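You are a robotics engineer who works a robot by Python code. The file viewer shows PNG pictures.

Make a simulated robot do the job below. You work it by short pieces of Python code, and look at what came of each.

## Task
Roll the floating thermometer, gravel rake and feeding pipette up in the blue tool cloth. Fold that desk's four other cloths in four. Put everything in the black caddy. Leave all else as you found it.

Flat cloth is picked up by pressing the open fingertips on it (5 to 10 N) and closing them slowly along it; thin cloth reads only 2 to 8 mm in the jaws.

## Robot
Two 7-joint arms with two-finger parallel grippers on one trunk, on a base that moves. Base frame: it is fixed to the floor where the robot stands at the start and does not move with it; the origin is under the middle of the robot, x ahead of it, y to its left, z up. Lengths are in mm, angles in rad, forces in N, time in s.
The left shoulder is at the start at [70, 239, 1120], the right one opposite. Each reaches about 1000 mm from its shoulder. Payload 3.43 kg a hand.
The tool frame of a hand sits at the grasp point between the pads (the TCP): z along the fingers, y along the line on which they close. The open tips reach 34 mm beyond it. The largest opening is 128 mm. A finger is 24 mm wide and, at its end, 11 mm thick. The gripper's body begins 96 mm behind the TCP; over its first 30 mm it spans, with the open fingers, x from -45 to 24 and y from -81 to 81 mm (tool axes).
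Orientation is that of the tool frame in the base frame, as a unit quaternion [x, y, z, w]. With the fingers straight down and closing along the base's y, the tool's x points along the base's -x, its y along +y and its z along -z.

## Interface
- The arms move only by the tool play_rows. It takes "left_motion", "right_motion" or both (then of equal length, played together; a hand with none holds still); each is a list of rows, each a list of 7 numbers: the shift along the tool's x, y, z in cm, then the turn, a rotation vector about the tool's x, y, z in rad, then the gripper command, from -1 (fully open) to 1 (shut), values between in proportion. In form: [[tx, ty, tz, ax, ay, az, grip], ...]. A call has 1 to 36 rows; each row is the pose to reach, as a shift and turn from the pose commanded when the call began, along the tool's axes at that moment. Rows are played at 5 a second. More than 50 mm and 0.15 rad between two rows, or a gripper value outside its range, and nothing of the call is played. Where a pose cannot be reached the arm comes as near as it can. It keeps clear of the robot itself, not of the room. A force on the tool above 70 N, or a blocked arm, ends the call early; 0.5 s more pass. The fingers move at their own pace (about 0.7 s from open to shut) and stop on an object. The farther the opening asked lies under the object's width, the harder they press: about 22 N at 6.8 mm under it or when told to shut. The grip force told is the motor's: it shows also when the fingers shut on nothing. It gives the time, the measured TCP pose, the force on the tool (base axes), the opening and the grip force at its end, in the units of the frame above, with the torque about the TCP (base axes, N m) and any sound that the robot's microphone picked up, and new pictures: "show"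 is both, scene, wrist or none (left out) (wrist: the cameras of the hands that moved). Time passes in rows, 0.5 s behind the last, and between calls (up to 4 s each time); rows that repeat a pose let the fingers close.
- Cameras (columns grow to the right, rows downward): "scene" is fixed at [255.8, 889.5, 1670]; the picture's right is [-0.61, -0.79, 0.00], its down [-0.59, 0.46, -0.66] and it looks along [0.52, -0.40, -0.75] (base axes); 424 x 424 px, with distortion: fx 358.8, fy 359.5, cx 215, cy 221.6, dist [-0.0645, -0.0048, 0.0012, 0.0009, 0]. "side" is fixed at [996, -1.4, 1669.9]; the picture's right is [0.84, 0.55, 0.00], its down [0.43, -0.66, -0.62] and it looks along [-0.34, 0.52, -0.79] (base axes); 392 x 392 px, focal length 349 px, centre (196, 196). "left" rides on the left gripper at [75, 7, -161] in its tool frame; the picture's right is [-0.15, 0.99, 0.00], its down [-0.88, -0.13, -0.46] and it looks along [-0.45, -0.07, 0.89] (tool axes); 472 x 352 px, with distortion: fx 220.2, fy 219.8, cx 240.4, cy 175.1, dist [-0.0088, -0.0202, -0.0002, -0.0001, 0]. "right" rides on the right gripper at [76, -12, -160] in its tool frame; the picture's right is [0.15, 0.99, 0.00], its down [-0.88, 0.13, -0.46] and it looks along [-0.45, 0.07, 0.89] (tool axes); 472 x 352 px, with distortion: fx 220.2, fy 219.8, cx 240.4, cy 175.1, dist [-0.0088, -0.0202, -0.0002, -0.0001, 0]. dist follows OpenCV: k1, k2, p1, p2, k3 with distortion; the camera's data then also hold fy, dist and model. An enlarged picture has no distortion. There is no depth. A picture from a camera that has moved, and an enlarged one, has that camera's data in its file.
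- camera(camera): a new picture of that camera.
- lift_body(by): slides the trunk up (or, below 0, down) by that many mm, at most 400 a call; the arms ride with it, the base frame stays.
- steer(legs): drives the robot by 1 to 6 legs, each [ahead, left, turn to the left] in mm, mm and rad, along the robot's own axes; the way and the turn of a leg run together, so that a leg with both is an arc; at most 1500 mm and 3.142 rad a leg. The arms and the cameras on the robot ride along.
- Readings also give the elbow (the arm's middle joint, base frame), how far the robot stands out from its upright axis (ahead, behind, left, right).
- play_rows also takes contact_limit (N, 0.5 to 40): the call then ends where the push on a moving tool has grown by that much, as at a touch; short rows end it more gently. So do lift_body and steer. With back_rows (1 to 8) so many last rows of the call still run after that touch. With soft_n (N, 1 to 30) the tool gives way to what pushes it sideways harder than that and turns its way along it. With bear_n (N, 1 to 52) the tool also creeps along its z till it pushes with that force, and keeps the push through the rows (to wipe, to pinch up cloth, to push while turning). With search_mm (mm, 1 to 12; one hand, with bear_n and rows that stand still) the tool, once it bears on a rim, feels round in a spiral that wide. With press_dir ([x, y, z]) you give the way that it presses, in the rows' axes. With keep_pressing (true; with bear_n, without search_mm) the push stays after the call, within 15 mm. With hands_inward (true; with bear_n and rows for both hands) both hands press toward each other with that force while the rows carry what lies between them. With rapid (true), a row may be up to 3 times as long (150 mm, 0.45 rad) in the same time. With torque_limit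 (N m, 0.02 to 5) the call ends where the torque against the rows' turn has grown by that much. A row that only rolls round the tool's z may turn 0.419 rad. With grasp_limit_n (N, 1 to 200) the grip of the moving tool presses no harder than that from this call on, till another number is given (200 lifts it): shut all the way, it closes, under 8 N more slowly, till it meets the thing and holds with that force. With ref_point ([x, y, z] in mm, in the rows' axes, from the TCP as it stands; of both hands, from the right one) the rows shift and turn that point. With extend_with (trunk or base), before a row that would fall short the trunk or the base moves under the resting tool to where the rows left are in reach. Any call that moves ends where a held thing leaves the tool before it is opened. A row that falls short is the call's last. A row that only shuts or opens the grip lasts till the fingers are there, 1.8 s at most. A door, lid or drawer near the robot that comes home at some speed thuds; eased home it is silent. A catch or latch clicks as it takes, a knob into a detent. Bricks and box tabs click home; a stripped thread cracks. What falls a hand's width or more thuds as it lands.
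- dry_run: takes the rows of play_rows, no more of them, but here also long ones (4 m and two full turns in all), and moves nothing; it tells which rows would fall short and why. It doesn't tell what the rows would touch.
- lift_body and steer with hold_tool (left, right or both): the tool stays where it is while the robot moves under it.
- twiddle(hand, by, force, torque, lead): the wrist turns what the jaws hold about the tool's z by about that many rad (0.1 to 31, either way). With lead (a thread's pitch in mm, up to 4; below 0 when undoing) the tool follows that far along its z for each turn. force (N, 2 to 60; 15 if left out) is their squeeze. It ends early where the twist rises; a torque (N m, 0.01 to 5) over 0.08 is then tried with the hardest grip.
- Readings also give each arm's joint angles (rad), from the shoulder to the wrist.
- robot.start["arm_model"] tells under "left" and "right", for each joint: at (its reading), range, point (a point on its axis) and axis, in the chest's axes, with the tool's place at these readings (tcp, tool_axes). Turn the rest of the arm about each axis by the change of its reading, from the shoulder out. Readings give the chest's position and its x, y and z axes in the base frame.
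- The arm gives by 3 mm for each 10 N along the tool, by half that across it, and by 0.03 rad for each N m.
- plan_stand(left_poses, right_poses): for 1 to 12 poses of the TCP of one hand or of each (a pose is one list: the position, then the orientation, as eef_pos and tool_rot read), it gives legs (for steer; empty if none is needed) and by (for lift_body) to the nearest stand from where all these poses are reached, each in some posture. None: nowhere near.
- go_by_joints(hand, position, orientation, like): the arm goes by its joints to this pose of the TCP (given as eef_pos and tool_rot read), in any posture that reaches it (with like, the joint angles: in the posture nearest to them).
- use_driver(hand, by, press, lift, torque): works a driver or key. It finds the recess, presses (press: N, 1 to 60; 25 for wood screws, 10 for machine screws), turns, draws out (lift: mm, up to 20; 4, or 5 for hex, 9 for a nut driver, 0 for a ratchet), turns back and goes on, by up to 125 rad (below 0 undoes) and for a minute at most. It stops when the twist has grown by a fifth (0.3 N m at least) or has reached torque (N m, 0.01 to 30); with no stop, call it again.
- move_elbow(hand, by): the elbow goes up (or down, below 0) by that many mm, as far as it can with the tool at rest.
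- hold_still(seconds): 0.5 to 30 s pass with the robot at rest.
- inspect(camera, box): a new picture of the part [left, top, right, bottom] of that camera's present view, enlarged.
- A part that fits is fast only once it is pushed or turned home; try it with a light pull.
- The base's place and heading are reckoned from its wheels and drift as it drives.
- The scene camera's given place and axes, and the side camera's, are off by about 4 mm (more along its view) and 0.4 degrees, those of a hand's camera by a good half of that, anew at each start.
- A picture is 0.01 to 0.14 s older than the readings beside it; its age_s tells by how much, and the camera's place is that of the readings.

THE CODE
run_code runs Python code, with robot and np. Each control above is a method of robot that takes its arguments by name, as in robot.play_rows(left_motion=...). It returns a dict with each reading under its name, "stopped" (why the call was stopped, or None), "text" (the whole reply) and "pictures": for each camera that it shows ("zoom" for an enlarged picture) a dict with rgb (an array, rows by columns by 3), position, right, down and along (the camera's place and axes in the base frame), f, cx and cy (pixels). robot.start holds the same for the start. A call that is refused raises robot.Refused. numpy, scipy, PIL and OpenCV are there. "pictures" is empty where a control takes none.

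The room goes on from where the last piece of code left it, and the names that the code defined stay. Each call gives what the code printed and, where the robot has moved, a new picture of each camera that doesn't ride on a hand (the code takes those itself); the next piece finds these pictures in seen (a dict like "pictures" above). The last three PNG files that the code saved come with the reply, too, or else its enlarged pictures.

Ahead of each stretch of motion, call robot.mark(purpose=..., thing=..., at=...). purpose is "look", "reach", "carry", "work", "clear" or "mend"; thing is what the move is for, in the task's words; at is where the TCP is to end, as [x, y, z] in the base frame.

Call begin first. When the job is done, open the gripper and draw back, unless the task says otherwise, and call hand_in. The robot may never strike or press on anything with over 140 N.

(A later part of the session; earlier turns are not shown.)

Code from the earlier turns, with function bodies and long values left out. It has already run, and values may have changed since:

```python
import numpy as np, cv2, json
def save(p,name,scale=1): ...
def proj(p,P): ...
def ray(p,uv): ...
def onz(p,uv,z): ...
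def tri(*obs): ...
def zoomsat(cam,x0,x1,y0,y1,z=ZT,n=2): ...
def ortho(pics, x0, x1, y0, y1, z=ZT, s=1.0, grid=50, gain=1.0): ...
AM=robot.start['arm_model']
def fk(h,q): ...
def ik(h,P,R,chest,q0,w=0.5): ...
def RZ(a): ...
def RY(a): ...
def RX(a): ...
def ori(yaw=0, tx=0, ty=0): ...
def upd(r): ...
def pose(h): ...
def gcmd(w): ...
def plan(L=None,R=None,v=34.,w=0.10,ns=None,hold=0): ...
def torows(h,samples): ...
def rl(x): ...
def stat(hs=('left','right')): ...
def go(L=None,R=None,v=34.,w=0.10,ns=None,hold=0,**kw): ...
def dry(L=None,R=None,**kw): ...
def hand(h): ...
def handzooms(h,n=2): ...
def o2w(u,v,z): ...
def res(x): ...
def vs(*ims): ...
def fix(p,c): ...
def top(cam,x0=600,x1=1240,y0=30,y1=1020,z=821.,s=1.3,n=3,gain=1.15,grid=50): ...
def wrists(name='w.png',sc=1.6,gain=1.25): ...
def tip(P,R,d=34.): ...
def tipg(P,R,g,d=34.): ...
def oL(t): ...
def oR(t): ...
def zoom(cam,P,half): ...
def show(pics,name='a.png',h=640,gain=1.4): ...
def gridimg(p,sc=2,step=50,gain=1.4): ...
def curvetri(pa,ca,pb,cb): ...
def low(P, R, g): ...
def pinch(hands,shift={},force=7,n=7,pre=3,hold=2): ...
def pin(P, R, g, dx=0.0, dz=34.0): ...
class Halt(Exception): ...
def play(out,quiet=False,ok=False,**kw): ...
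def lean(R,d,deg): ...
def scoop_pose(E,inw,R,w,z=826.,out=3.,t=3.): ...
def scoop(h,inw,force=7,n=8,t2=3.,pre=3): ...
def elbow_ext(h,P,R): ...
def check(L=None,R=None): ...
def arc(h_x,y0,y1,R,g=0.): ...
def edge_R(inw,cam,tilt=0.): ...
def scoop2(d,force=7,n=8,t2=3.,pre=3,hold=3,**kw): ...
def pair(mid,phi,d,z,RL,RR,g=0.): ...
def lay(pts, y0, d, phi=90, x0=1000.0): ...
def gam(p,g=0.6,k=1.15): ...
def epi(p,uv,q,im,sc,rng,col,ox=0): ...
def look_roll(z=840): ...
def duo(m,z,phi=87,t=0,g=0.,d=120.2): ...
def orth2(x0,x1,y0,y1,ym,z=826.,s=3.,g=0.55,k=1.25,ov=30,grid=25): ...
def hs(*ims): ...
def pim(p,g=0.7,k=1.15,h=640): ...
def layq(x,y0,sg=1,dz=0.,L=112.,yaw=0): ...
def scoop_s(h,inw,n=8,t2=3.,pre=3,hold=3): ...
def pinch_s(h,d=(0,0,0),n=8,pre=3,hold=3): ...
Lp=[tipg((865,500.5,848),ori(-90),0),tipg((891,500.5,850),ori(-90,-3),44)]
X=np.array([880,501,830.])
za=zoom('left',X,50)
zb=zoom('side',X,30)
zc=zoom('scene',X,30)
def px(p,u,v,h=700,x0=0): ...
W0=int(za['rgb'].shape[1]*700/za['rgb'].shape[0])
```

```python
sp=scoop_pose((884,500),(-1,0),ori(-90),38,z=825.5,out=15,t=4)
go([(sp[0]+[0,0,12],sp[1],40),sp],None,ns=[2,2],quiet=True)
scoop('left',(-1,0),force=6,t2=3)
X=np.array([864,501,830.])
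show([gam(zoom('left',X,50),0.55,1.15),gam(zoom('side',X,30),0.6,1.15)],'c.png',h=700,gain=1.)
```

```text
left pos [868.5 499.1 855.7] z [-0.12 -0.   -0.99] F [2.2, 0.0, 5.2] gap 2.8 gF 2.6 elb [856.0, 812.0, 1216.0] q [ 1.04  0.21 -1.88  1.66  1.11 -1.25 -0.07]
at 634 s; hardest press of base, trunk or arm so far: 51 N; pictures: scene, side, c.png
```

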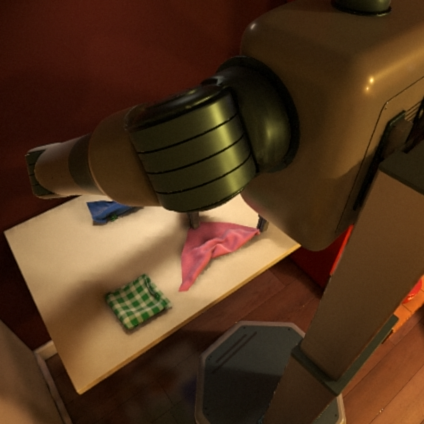

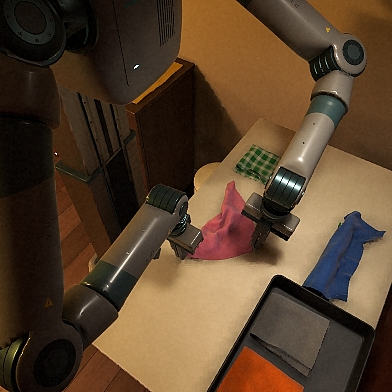

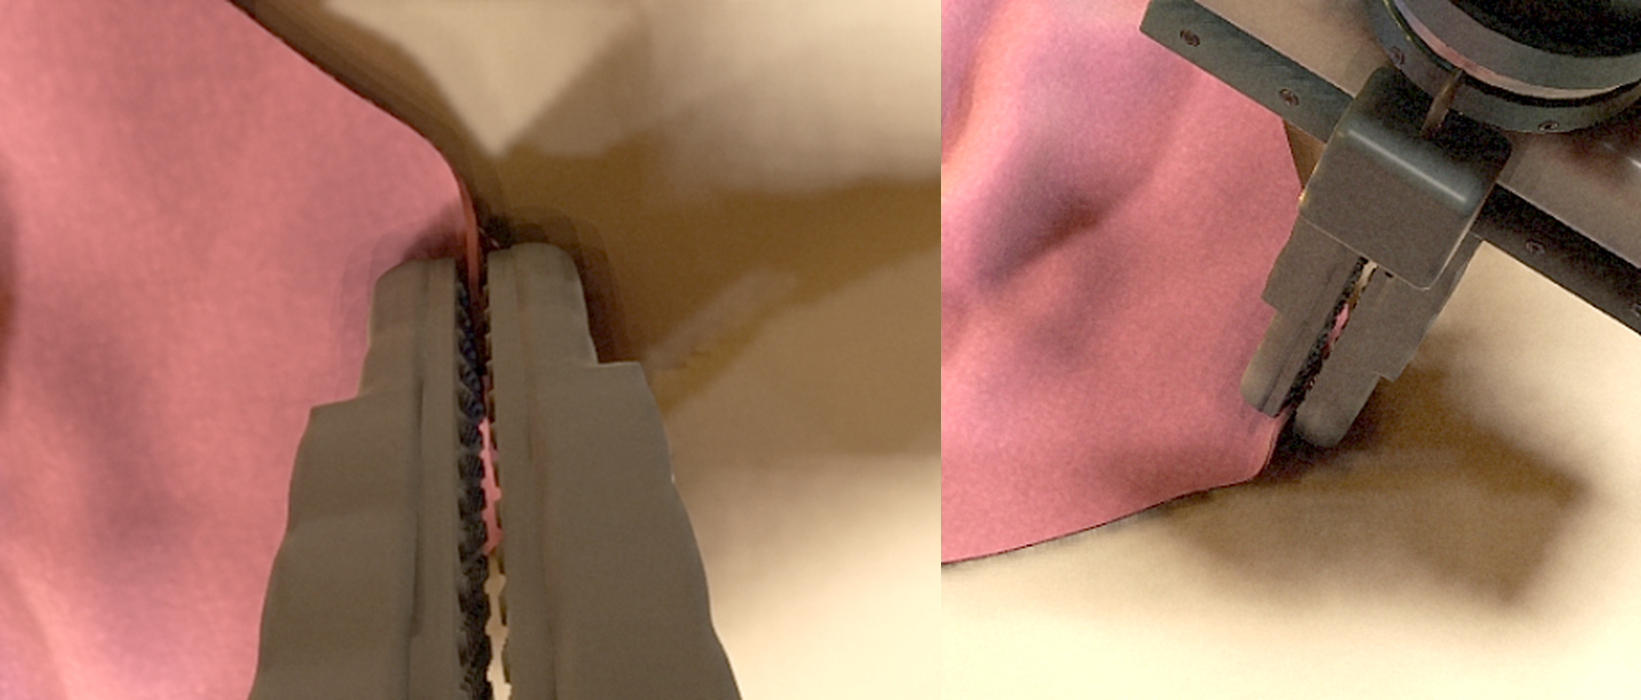

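```python
print([ (i,np.round(r_,2)) for i,r_ in enumerate(AM['left']['range'])])
Lp=[tipg((862,508,870),ori(-90,4,6),0),tipg((842,560,965),ori(-90,0,20),0),tipg((805,606,1060),ori(-90,0,28),0),tipg((790,616,1102),ori(-90,0,30),0)]
Rp=[tipg((722,357,876),ori(90,0,-8),0),tipg((744,372,965),ori(90,0,-10),0),tipg((778,390,1060),ori(90,0,-12),0),tipg((790,396,1102),ori(90,0,-12),0)]
for a_,b_ in zip(Lp,Rp): print(np.linalg.norm(a_[0]+34*a_[1][:,2]-b_[0]-34*b_[1][:,2]))
check(Lp,Rp); r=dry(Lp,Rp,v=26)
```

```text
[(0, array([-1.15,  2.97])), (1, array([-0.4 ,  2.57])), (2, array([-2.57,  2.57])), (3, array([0.03, 2.51])), (4, array([-2.86,  2.86])), (5, array([-2.01,  2.01])), (6, array([-3.,  3.]))]
206.0024271701671
212.00943375236866
217.68095920406083
220.0
left [864. 512. 904.] 519 [ 817.  864. 1188.]
left [842. 572. 997.] 412 [ 784.  984. 1256.]
left [ 805.  622. 1090.] 336 [ 735. 1062. 1331.]
left [ 790.  633. 1131.] 310 [ 718. 1081. 1361.]
right [722. 352. 910.] 354 [ 720.  -19. 1146.]
right [744. 366. 998.] 301 [ 786.   -8. 1188.]
right [ 778.  383. 1093.] 278 [ 868.   11. 1281.]
right [ 790.  389. 1135.] 276 [ 895.   20. 1336.]
dry 14 left hand would fall short: row 14 (row 14: joint 4 at its end (1 is at the shoulder); short by 5.0 mm and 0.0 rad; the last pose is in reach with the trunk moved by -250.0 mm; with extend_with the robot looks for a place from which the rows are in reach)
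right hand would fall short: row 6, 7, 8, 9, 10, 11, 12, 13, 14 (row 6: joint 4 at its end (1 is at the shoulder); short by 5.0 mm and 0.0 rad; the last pose is in reach with the trunk moved by -250.0 mm; with extend_with the robot looks for a place from which the rows are in reach)
at 634 s; hardest press of base, trunk or arm so far: 51 N; pictures: scene, side
```

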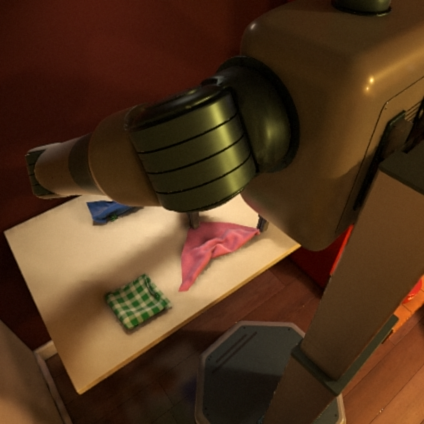

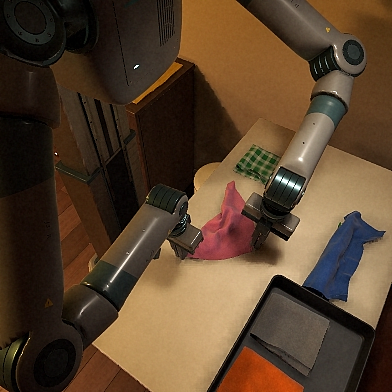

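```python
Lp=[tipg((860,508,870),ori(-90,8,6),0),tipg((832,560,965),ori(-90,14,20),0),tipg((785,608,1060),ori(-90,20,28),0),tipg((765,617,1102),ori(-90,22,30),0)]
Rp=[tipg((720,357,876),ori(90,6,-8),0),tipg((738,372,965),ori(90,16,-10),0),tipg((758,391,1060),ori(90,22,-12),0),tipg((765,397,1102),ori(90,22,-12),0)]
check(Lp[-2:],Rp); r=dry(Lp,Rp,v=26)
if 'every row' in r['text']:
    robot.mark(purpose='mend',thing='pink cloth',at=[775,507,1133])
    go(Lp,Rp,v=26,hold=2)
    X=np.array([765,507,980.])
    show([gam(zoom('scene',X,75),0.7,1.1),gam(zoom('side',X,85),0.6,1.15)],'c.png',h=760,gain=1.)
    wrists('w.png')
```

```text
left [ 797.  623. 1088.] 408 [ 762. 1042. 1331.]
left [ 778.  633. 1129.] 386 [ 751. 1058. 1357.]
right [724. 352. 909.] 369 [ 738.  -18. 1157.]
right [747. 366. 997.] 357 [ 812.  -11. 1221.]
right [ 771.  384. 1091.] 358 [ 870.    1. 1300.]
right [ 778.  390. 1133.] 352 [ 888.    8. 1341.]
dry 14 every row is in reach
left pos [ 777.1  634.3 1126.8] z [-0.37 -0.46 -0.8 ] F [0.1, -1.5, -2.8] gap 2.8 gF 2.7 elb [749.0, 1061.0, 1348.0] q [ 1.26  0.9  -1.58  2.3   1.8  -1.15 -0.48]
right pos [ 777.5  393.1 1133.2] z [-0.37  0.19 -0.91] F [0.3, 1.4, -0.1] gap 2.5 gF 21.7 elb [872.0, 15.0, 1289.0] q [ 1.1   0.72 -1.32  2.4   1.63 -1.53  0.11]
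at 639 s; hardest press of base, trunk or arm so far: 51 N; pictures: scene, side, c.png, w.png
```

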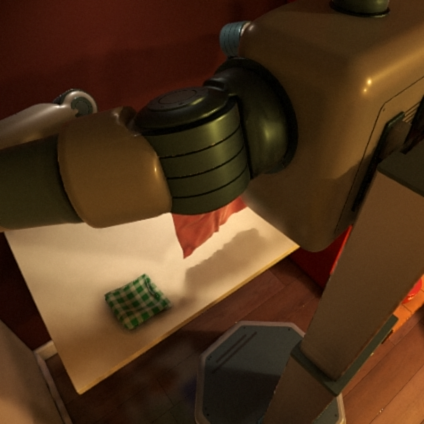

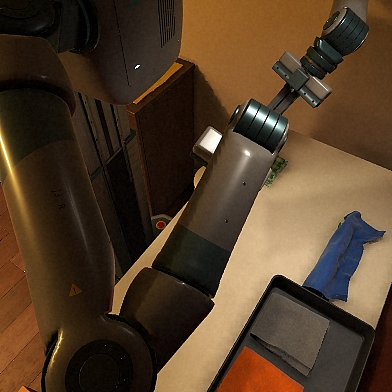

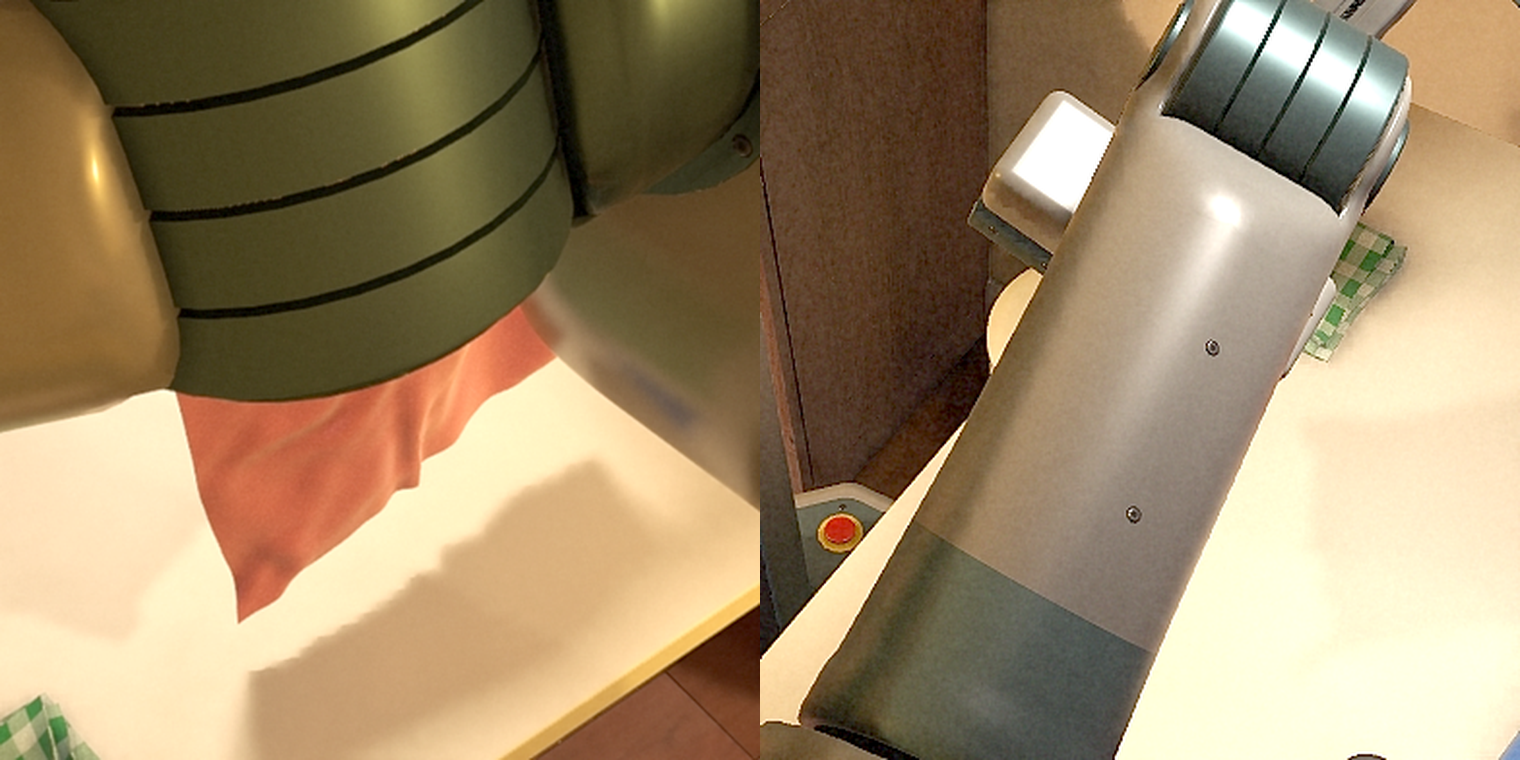

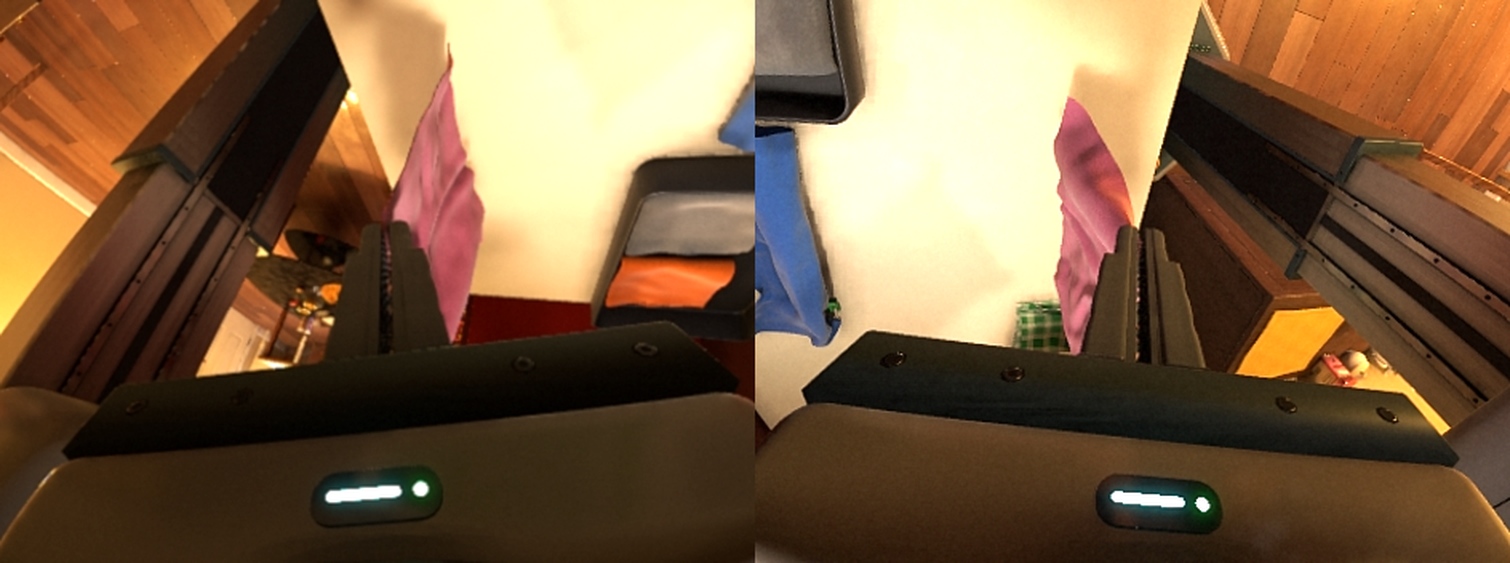

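```python
def pk(x,z,t,tl=30,tr=-12,g=0.,yl=617,yr=397): return tipg((x,yl,z),ori(-90,t,tl),g),tipg((x,yr,z),ori(90,t,tr),g)
P=[pk(758,1072,22),pk(786,1038,22),pk(850,1000,18),pk(932,957,12)]
robot.mark(purpose='work',thing='pink cloth, first fold',at=[938,507,988])
go([a for a,b in P],[b for a,b in P],v=24)
hs(top('side',680,1000,330,690,z=823,s=2.),top('scene',680,1000,330,690,z=823,s=2.,gain=1.)).save('a.png')
wrists('w.png')
```

```text
left pos [938.1 632.6 985.3] z [-0.21 -0.49 -0.84] F [0.0, -2.4, -2.4] gap 2.8 gF 2.8 elb [786.0, 1004.0, 1285.0] q [ 1.12  0.71 -1.6   1.75  1.7  -1.04 -0.83]
right pos [938.7 389.6 988.6] z [-0.21  0.2  -0.96] F [-0.5, 2.5, -0.2] gap 2.5 gF 22.3 elb [860.0, 29.0, 1250.0] q [ 1.    0.68 -1.4   1.9   1.35 -1.39 -0.34]
at 643 s; hardest press of base, trunk or arm so far: 51 N; pictures: scene, side, a.png, w.png
```

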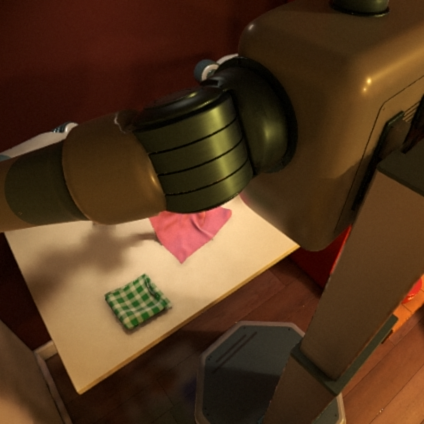

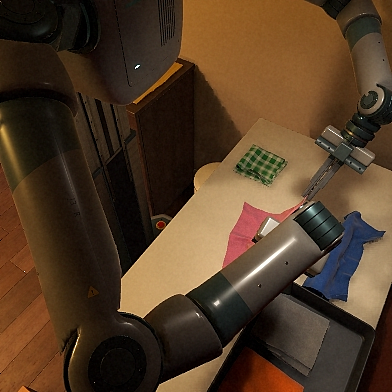

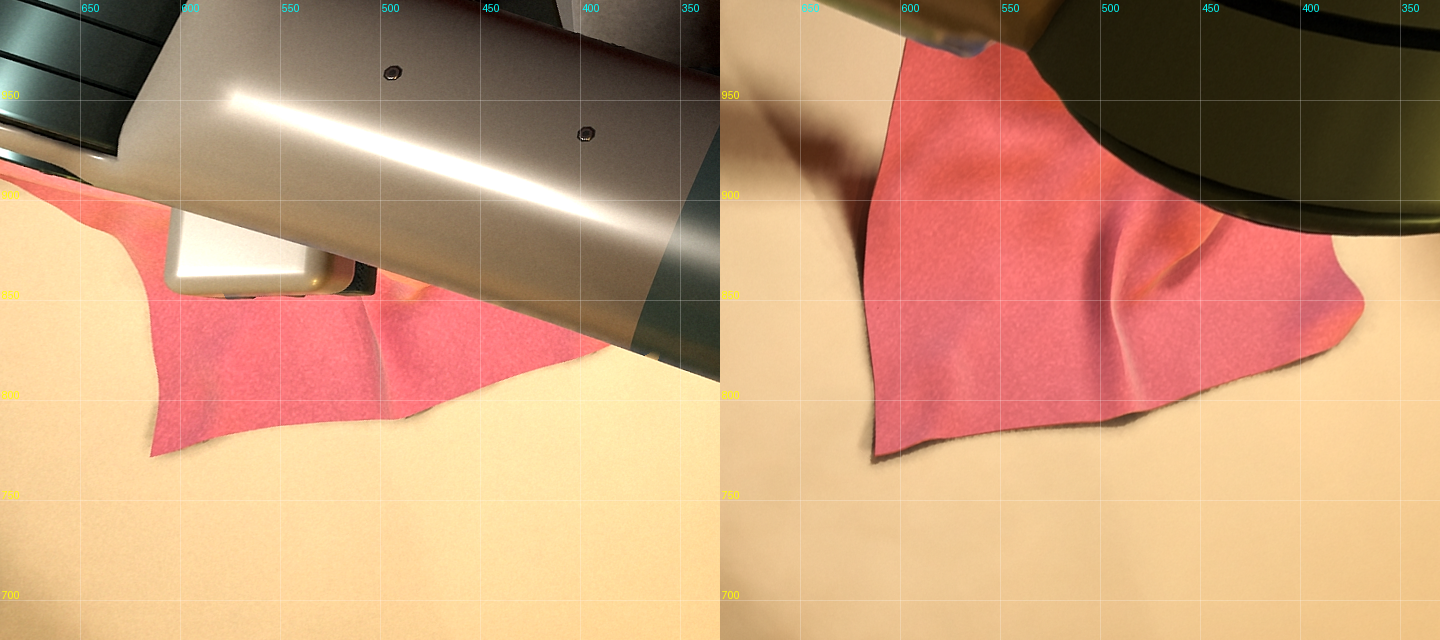

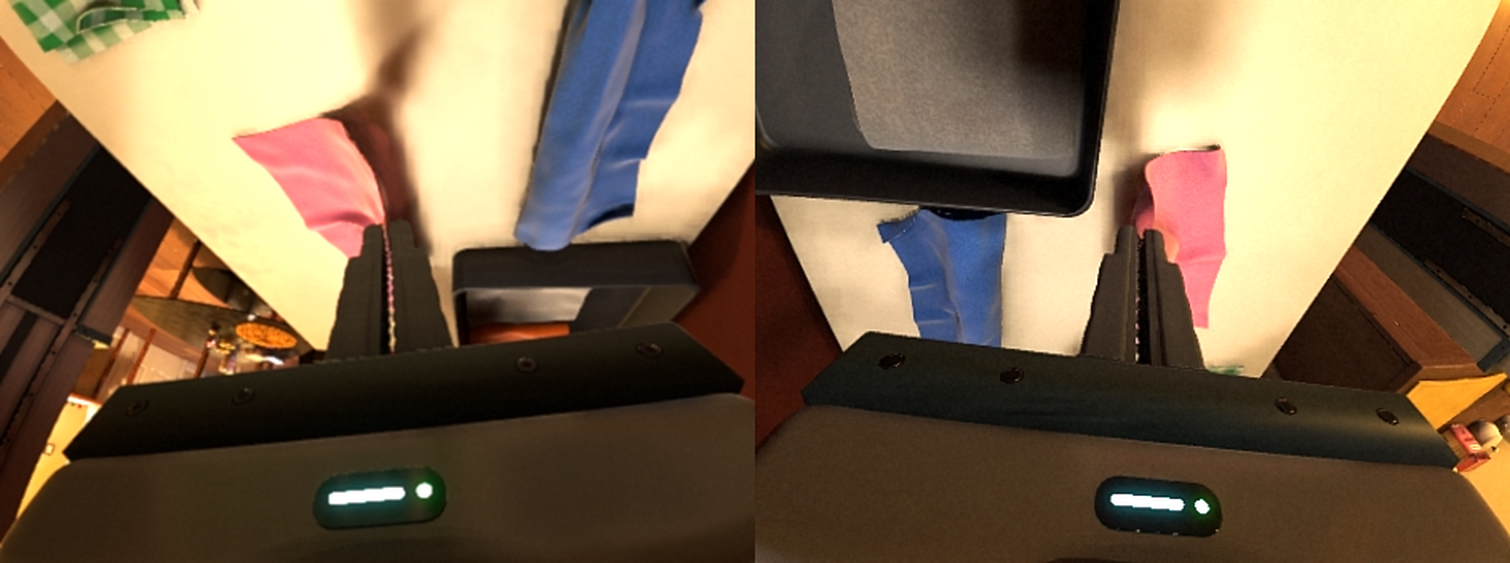

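```python
orth2(740,960,340,660,500,z=823,s=3.,g=0.7,k=1.1).save('a.png')
zr=zoom('right',(830,385,825),45); zs=zoom('scene',(830,385,825),24)
show([gam(zr,0.7,1.1),gam(zs,0.7,1.05)],'c.png',h=600,gain=1.)
```

```text
at 643 s; hardest press of base, trunk or arm so far: 51 N; pictures: a.png, c.png
```

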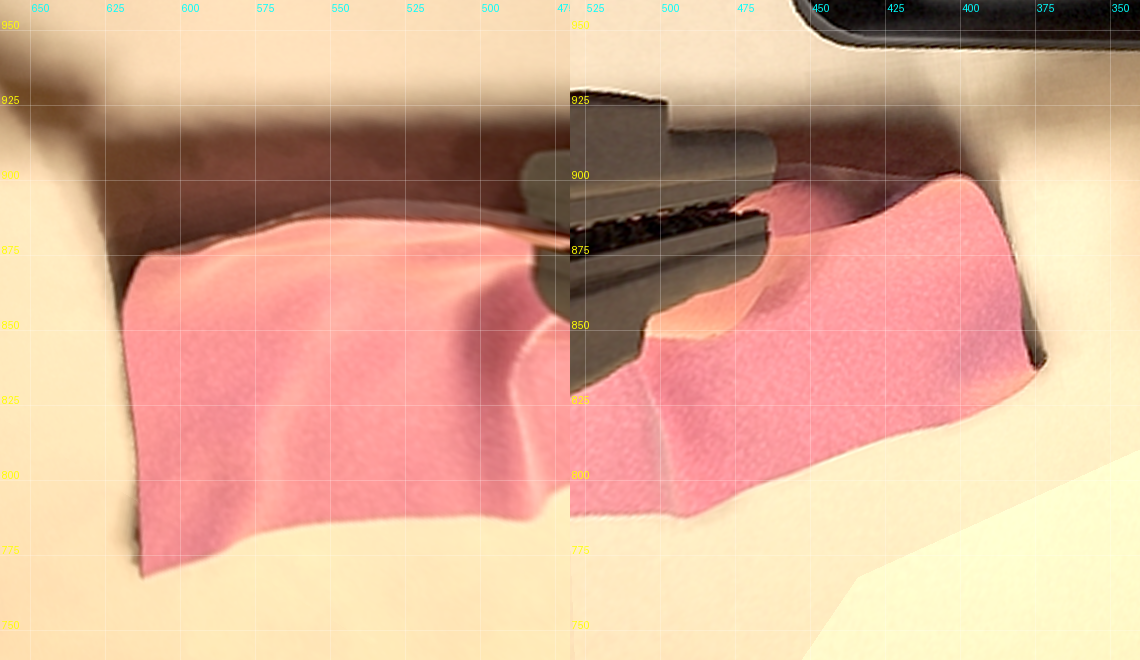

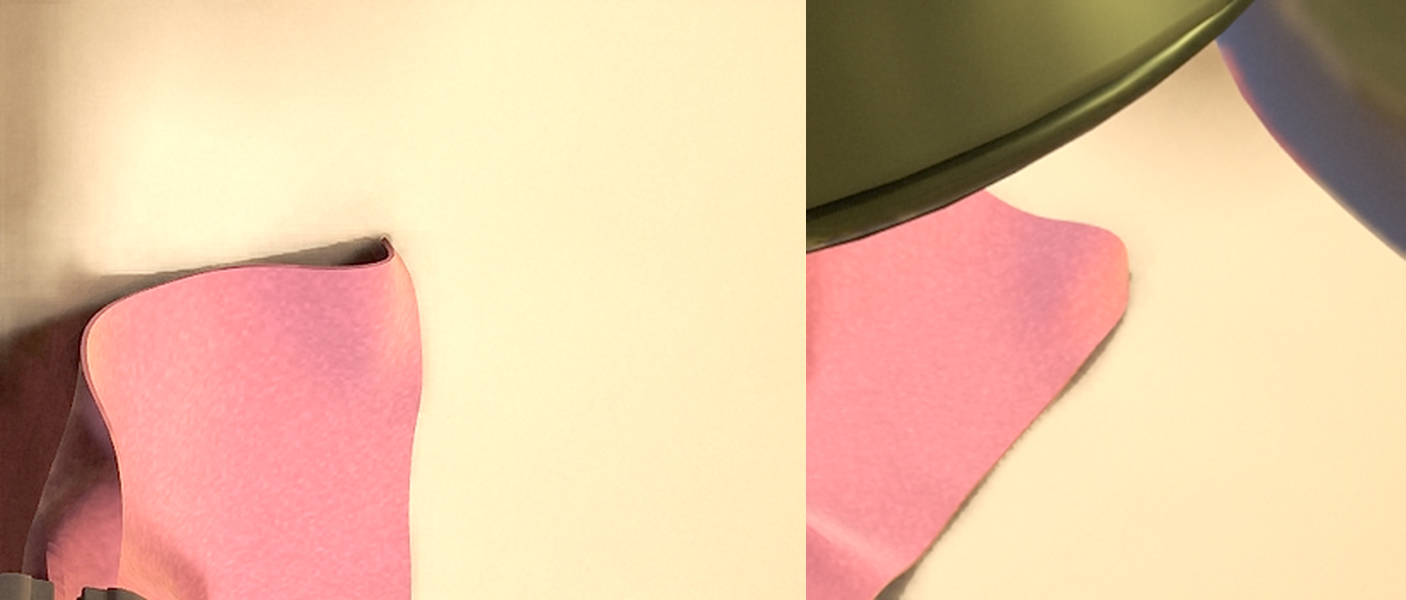

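```python
def pk(x,z,t,dz=32,dx=0,tl=30,tr=-12,g=0.,yl=670,yr=453): return tipg((x,yl,z),ori(-90,t,tl),g),tipg((x+dx,yr,z-dz),ori(90,t,tr),g)
P=[pk(885,1030,16,dz=12,yl=630,yr=411),pk(812,1100,20,dz=28,yl=662,yr=445),pk(778,1098,22),pk(772,1070,22),pk(802,1036,22),pk(866,998,18),pk(955,956,12,dz=28)]
Lp=[a for a,b in P]; Rp=[b for a,b in P]
check(Lp,Rp[1:4]); r=dry(Lp,Rp,v=26)
if 'every row' in r['text']:
    robot.mark(purpose='mend',thing='pink cloth, first fold',at=[961,562,975])
    go(Lp[:3],Rp[:3],v=28,hold=2,quiet=True)
    go(Lp[3:],Rp[3:],v=24)
    hs(top('side',700,1020,390,750,z=823,s=2.),top('scene',700,1020,390,750,z=823,s=2.,gain=1.)).save('a.png')
    orth2(760,980,400,720,560,z=823,s=3.,g=0.7,k=1.1).save('b.png')
```

```text
left [ 894.  646. 1058.] 495 [ 775. 1033. 1329.]
left [ 824.  678. 1128.] 425 [ 733. 1076. 1370.]
left [ 791.  686. 1125.] 404 [ 716. 1086. 1368.]
left [ 785.  686. 1097.] 408 [ 712. 1085. 1352.]
left [ 815.  686. 1063.] 449 [ 726. 1072. 1334.]
left [ 877.  686. 1026.] 504 [ 748. 1052. 1318.]
left [962. 687. 985.] 575 [ 779. 1019. 1300.]
right [ 824.  438. 1103.] 408 [ 910.   54. 1318.]
right [ 791.  446. 1097.] 392 [ 909.   64. 1300.]
right [ 785.  446. 1069.] 397 [ 897.   64. 1272.]
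dry 22 every row is in reach
left pos [962.1 686.1 985.1] z [-0.21 -0.49 -0.85] F [0.0, -1.7, -1.9] gap 2.8 gF 2.3 elb [772.0, 1021.0, 1291.0] q [ 1.11  0.76 -1.57  1.65  1.77 -1.1  -0.99]
right pos [962.4 446.  961.2] z [-0.21  0.2  -0.96] F [0.0, 1.7, 0.4] gap 2.5 gF 22.1 elb [881.0, 85.0, 1230.0] q [ 0.99  0.53 -1.42  1.74  1.32 -1.36 -0.36]
at 649 s; hardest press of base, trunk or arm so far: 51 N; pictures: scene, side, a.png, b.png
```

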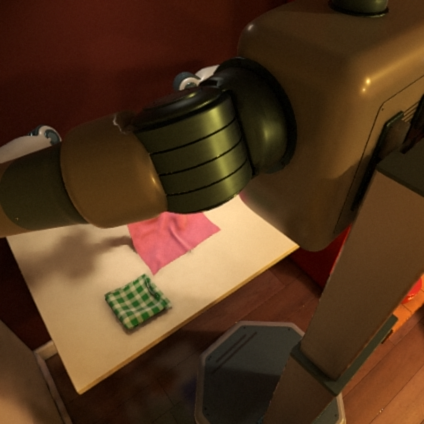

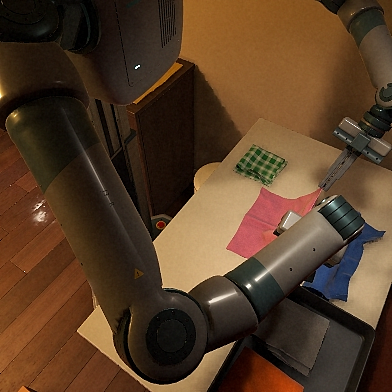

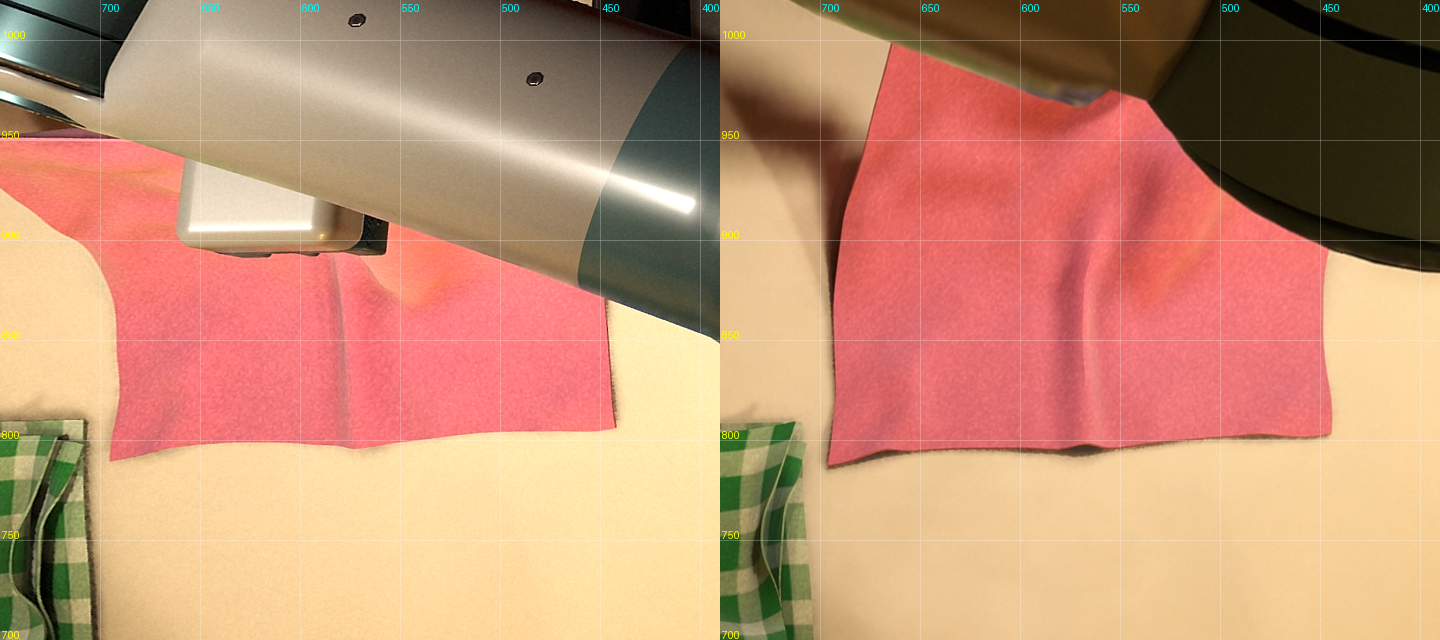

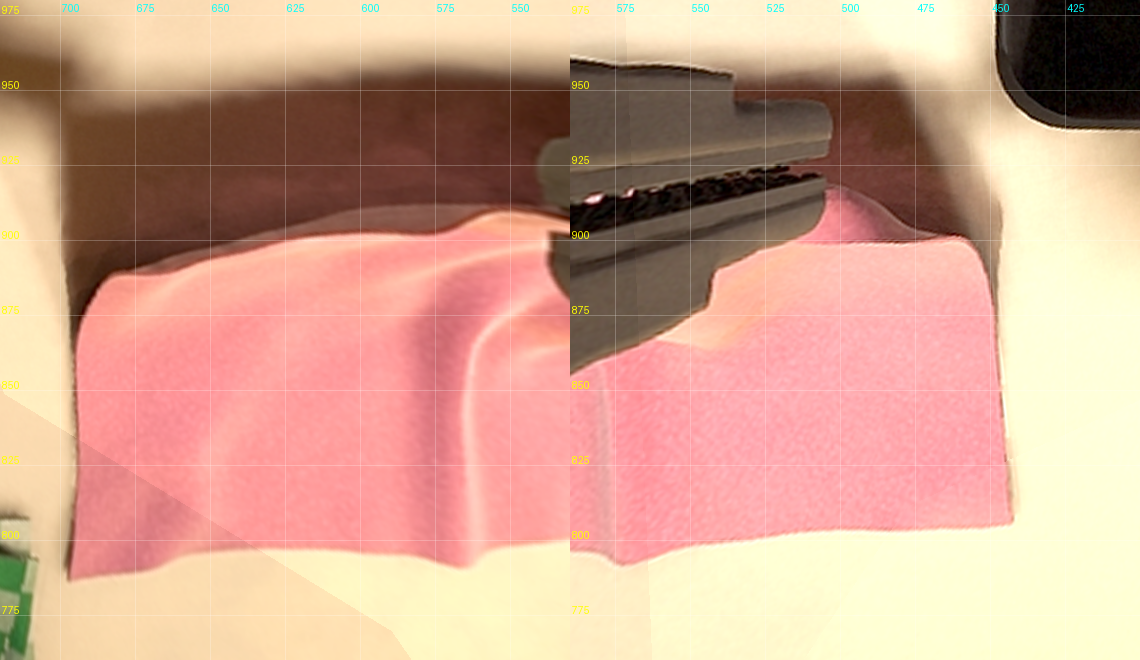

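```python
Lk=[(927,672,947,2),(882,676,932,-10),(840,680,901,-22),(814,683,866,-31),(804,684,840,-35)]
Rk=[(939,454,915,2),(909,458,905,-10),(875,462,885,-22),(851,465,861,-31),(841,466,839,-35)]
Lp=[tipg((x,y,z),ori(-90,t,26),0) for x,y,z,t in Lk]; Rp=[tipg((x,y,z),ori(90,t,-10),0) for x,y,z,t in Rk]
check(Lp[-2:],Rp[-2:]); r=dry(Lp,Rp,v=20)
if 'every row' in r['text']:
    robot.mark(purpose='work',thing='pink cloth, first fold',at=[803,575,867])
    go(Lp,Rp,v=20,hold=1)
    hs(top('side',720,1020,390,750,z=825,s=2.),top('scene',720,1020,390,750,z=825,s=2.,gain=1.)).save('a.png')
    orth2(760,980,400,720,560,z=825,s=3.,g=0.7,k=1.1).save('b.png')
```

```text
left [796. 696. 892.] 408 [ 604. 1079. 1224.]
left [784. 696. 865.] 430 [ 588. 1070. 1203.]
right [833. 460. 890.] 427 [ 718.   87. 1077.]
right [821. 461. 866.] 446 [ 684.   89. 1062.]
dry 13 every row is in reach
left pos [785.4 695.2 865.4] z [ 0.57 -0.36 -0.73] F [-0.4, -0.1, 0.3] gap 1.9 gF 22.0 elb [539.0, 1066.0, 1182.0] q [ 0.25  0.98 -1.42  2.15 -0.3  -0.74  0.24]
right pos [820.7 460.7 866. ] z [ 0.57  0.14 -0.81] F [-1.2, 1.4, -1.5] gap 2.5 gF 22.2 elb [769.0, 102.0, 1103.0] q [ 0.59  0.46 -1.81  2.1  -0.16 -1.57  0.37]
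at 653 s; hardest press of base, trunk or arm so far: 51 N; pictures: scene, side, a.png, b.png
```

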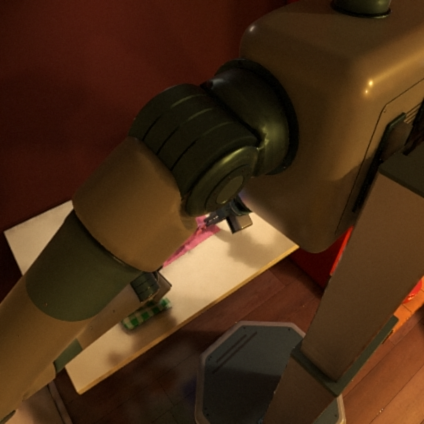

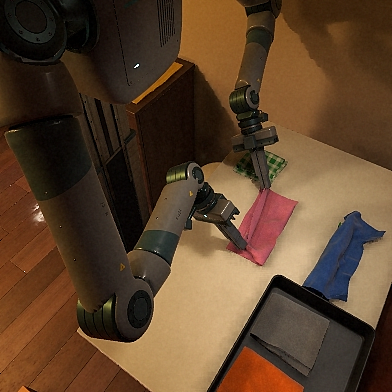

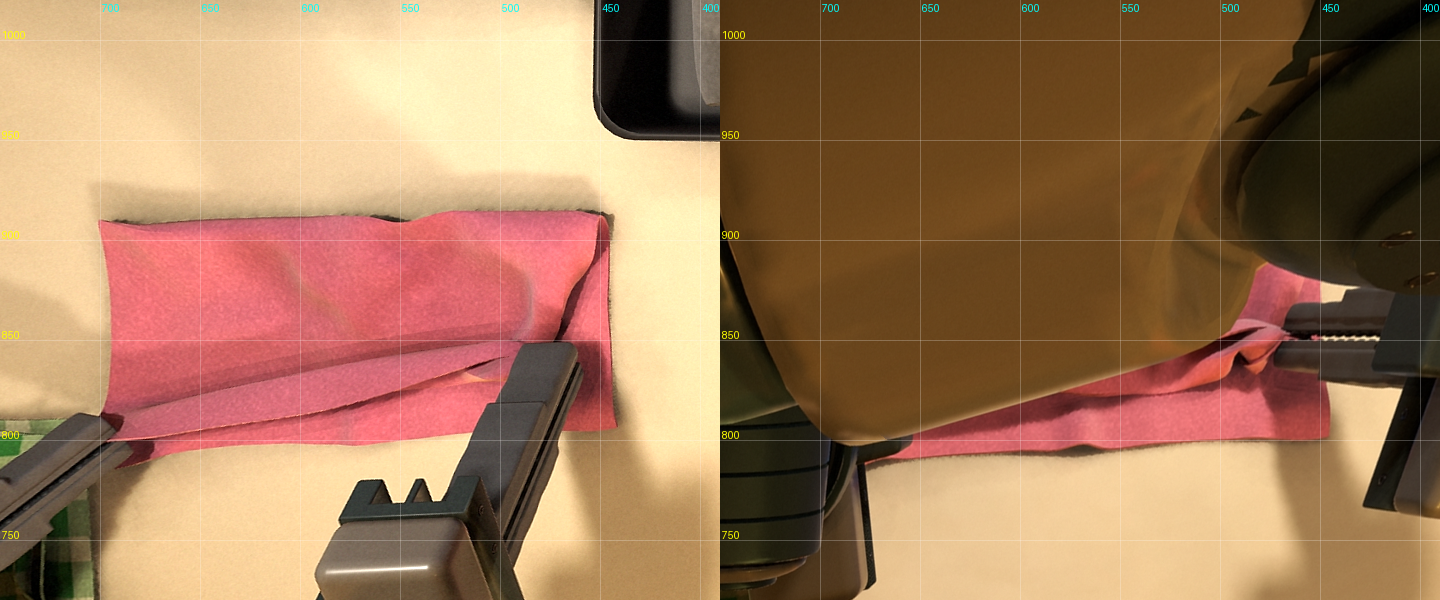

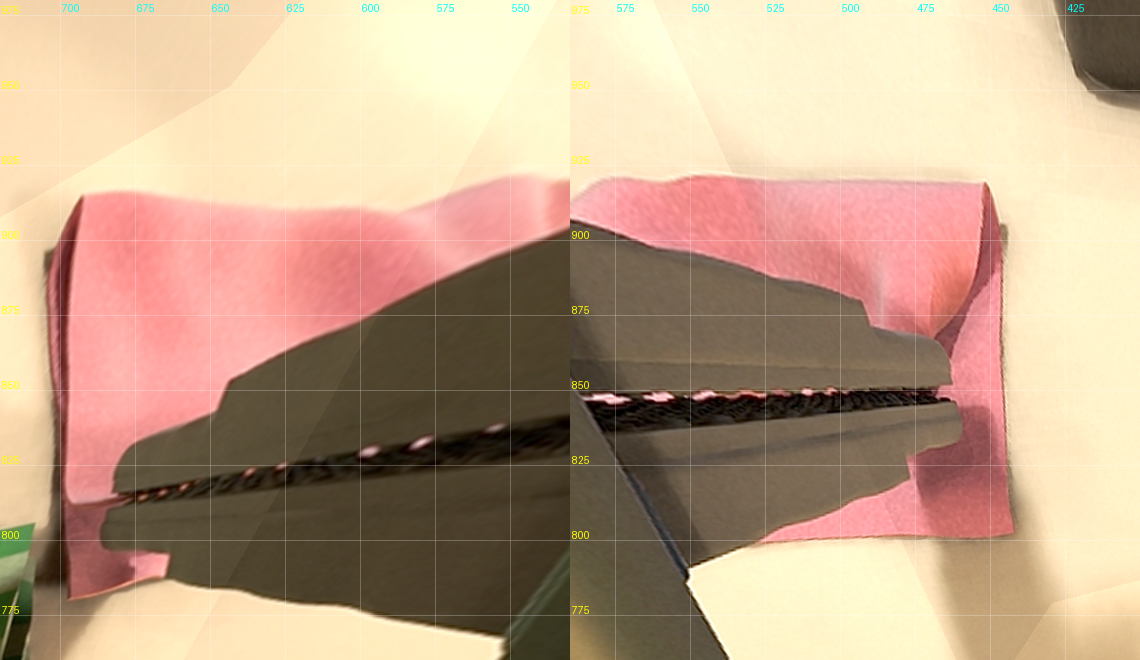

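```python
robot.mark(purpose='clear',thing='pink cloth',at=[780,575,920])
Lp=[tipg((802,684,840),ori(-90,-35,26),16),tipg((772,688,846),ori(-90,-30,24),16),tipg((765,690,900),ori(-90,-16,18),24)]
Rp=[tipg((838,465,838),ori(90,-35,-10),16),tipg((792,455,839),ori(90,-30,-10),16),tipg((782,436,895),ori(70,-14,-8),24)]
go(Lp,Rp,ns=[3,4,3],hold=1)
hs(top('side',720,1020,390,750,z=825,s=2.),top('scene',720,1020,390,750,z=825,s=2.,gain=1.)).save('a.png')
orth2(760,980,400,720,560,z=825,s=3.,g=0.7,k=1.1).save('b.png')
```

```text
left pos [754.6 700.8 931.2] z [ 0.28 -0.3  -0.91] F [0.4, 0.4, -1.1] gap 23.9 gF 0.0 elb [602.0, 1086.0, 1233.0] q [ 0.58  1.04 -1.57  2.4   0.34 -1.04 -0.07]
right pos [774.7 430.8 927.3] z [ 0.24  0.13 -0.96] F [-0.9, 0.0, -1.2] gap 23.6 gF 0.1 elb [762.0, 66.0, 1117.0] q [ 0.57  0.56 -1.55  2.35  0.31 -1.67  0.53]
at 656 s; hardest press of base, trunk or arm so far: 51 N; pictures: scene, side, a.png, b.png
```

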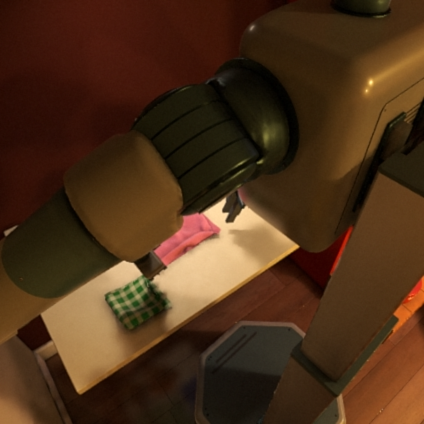

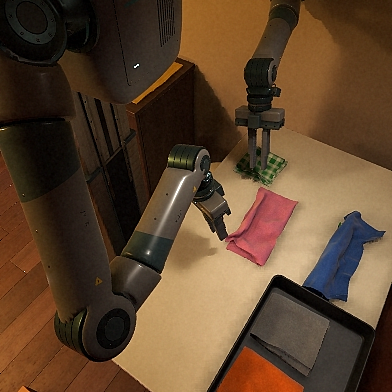

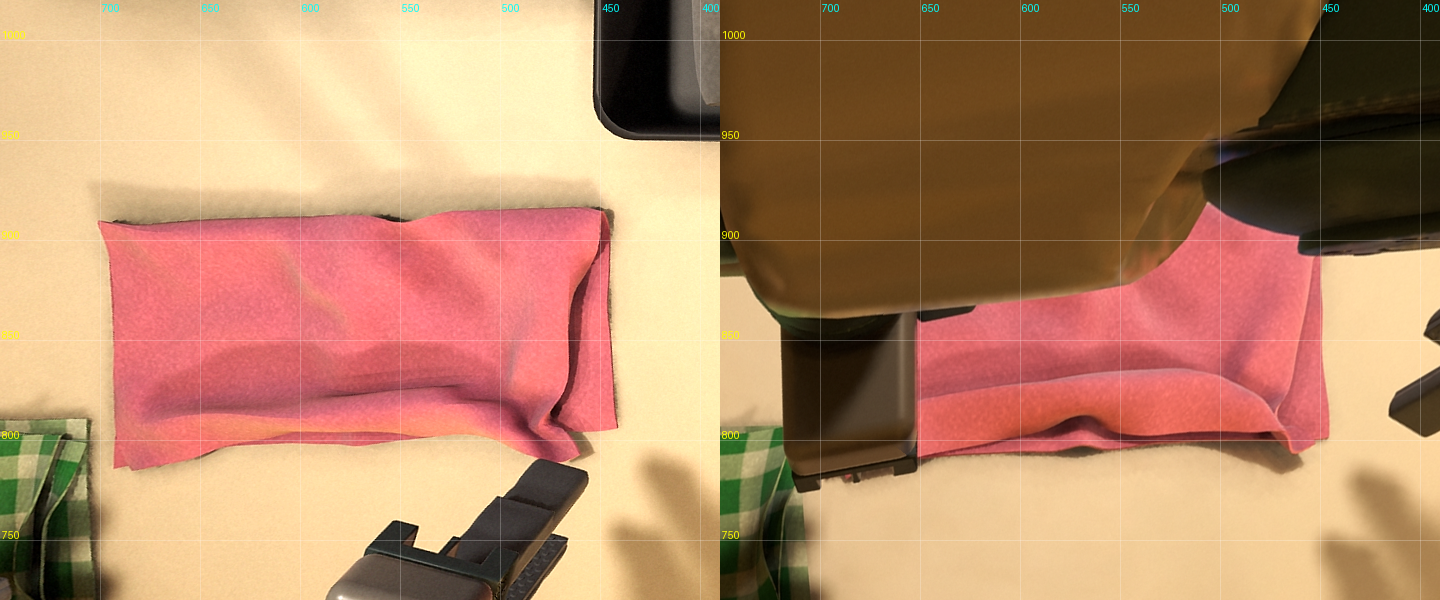

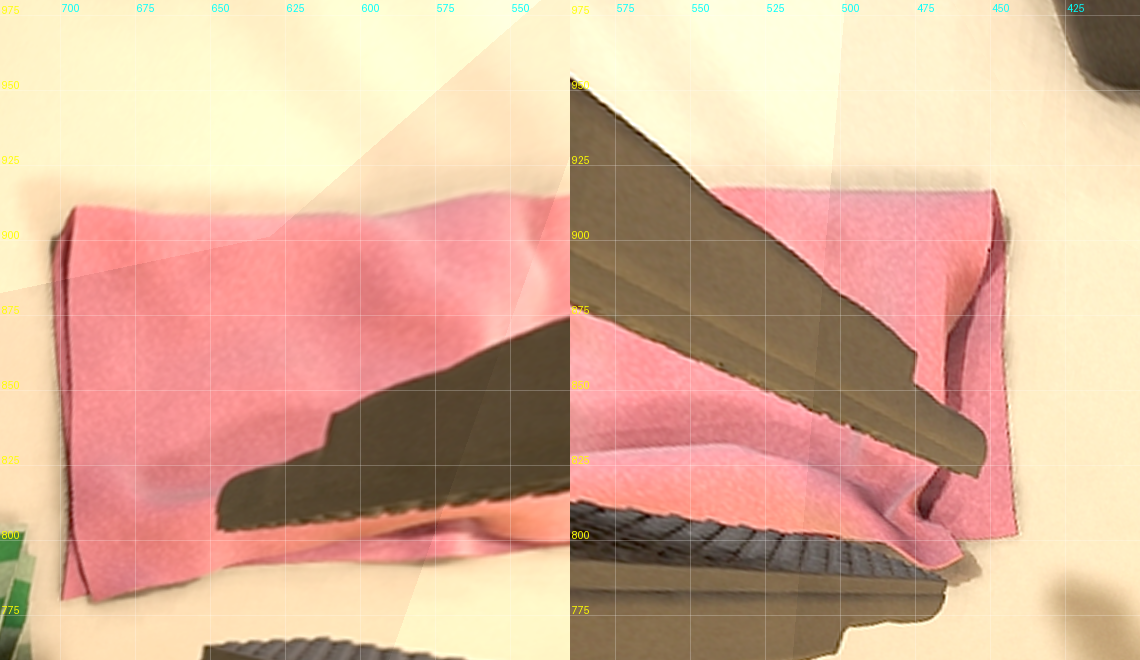

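```python
sp=scoop_pose((851,697),(0,-1),ori(0,0,0),38,z=826,out=5,t=3)
Rp=[tipg((812,560,900),ori(38,-6,-6),34),(sp[0]+[0,-4,36],sp[1],38)]
Lp=[tipg((815,790,925),ori(-90,-8,12),30),tipg((880,880,950),ori(-90,0,8),36)]
check(Lp,Rp+[sp]); r=dry(Lp+[Lp[-1]],Rp+[sp])
A2=[(661,850,0),(640,888,-8),(605,910,-16),(565,913,-24),(525,898,-32),(495,870,-38),(478,845,-40)]
check(None,[tipg((853,y,z),ori(0,0,t),0) for y,z,t in A2])
```

```text
left [810. 797. 958.] 396 [ 626. 1115. 1323.]
left [880. 885. 984.] 482 [ 644. 1117. 1354.]
right [808. 556. 934.] 464 [ 826.  200. 1120.]
right [851. 681. 896.] 626 [ 836.  356. 1146.]
right [851. 685. 860.] 647 [ 818.  362. 1132.]
dry 15 every row is in reach
right [853. 661. 884.] 610 [ 837.  324. 1137.]
right [853. 635. 922.] 553 [ 859.  264. 1150.]
right [853. 596. 943.] 501 [ 864.  193. 1160.]
right [853. 551. 944.] 468 [ 847.  117. 1165.]
right [853. 507. 927.] 462 [ 812.   49. 1168.]
right [853. 474. 897.] 480 [ 779.   10. 1167.]
right [853. 456. 871.] 500 [ 762.   -2. 1164.]
at 656 s; hardest press of base, trunk or arm so far: 51 N; pictures: scene, side
```

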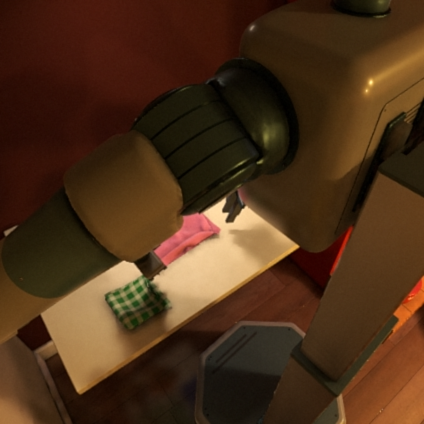

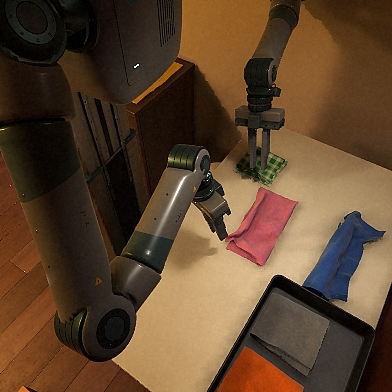

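```python
Lp=[tipg((880,755,925),ori(-90,-6,8),30),tipg((990,830,940),ori(-90,0,4),36)]
Rp=[tipg((806,530,900),ori(42,-6,-6),34),(sp[0]+[0,-2,34],sp[1],38)]
check(Lp); r=dry(Lp,Rp)
robot.mark(purpose='reach',thing='pink cloth, short end',at=list(sp[0]))
go(Lp,Rp,quiet=True)
zr=[dict(gam(p,0.7,1.1),rgb=gam(p,0.7,1.1)['rgb'].astype(np.uint8)) for p in handzooms('right')]
ortho(zr,760,940,600,760,824,4,grid=20).save('b.png')
```

```text
left [876. 760. 958.] 437 [ 699. 1074. 1298.]
left [990. 832. 974.] 557 [ 746. 1053. 1323.]
dry 14 every row is in reach
at 660 s; hardest press of base, trunk or arm so far: 51 N; pictures: scene, side, b.png
```

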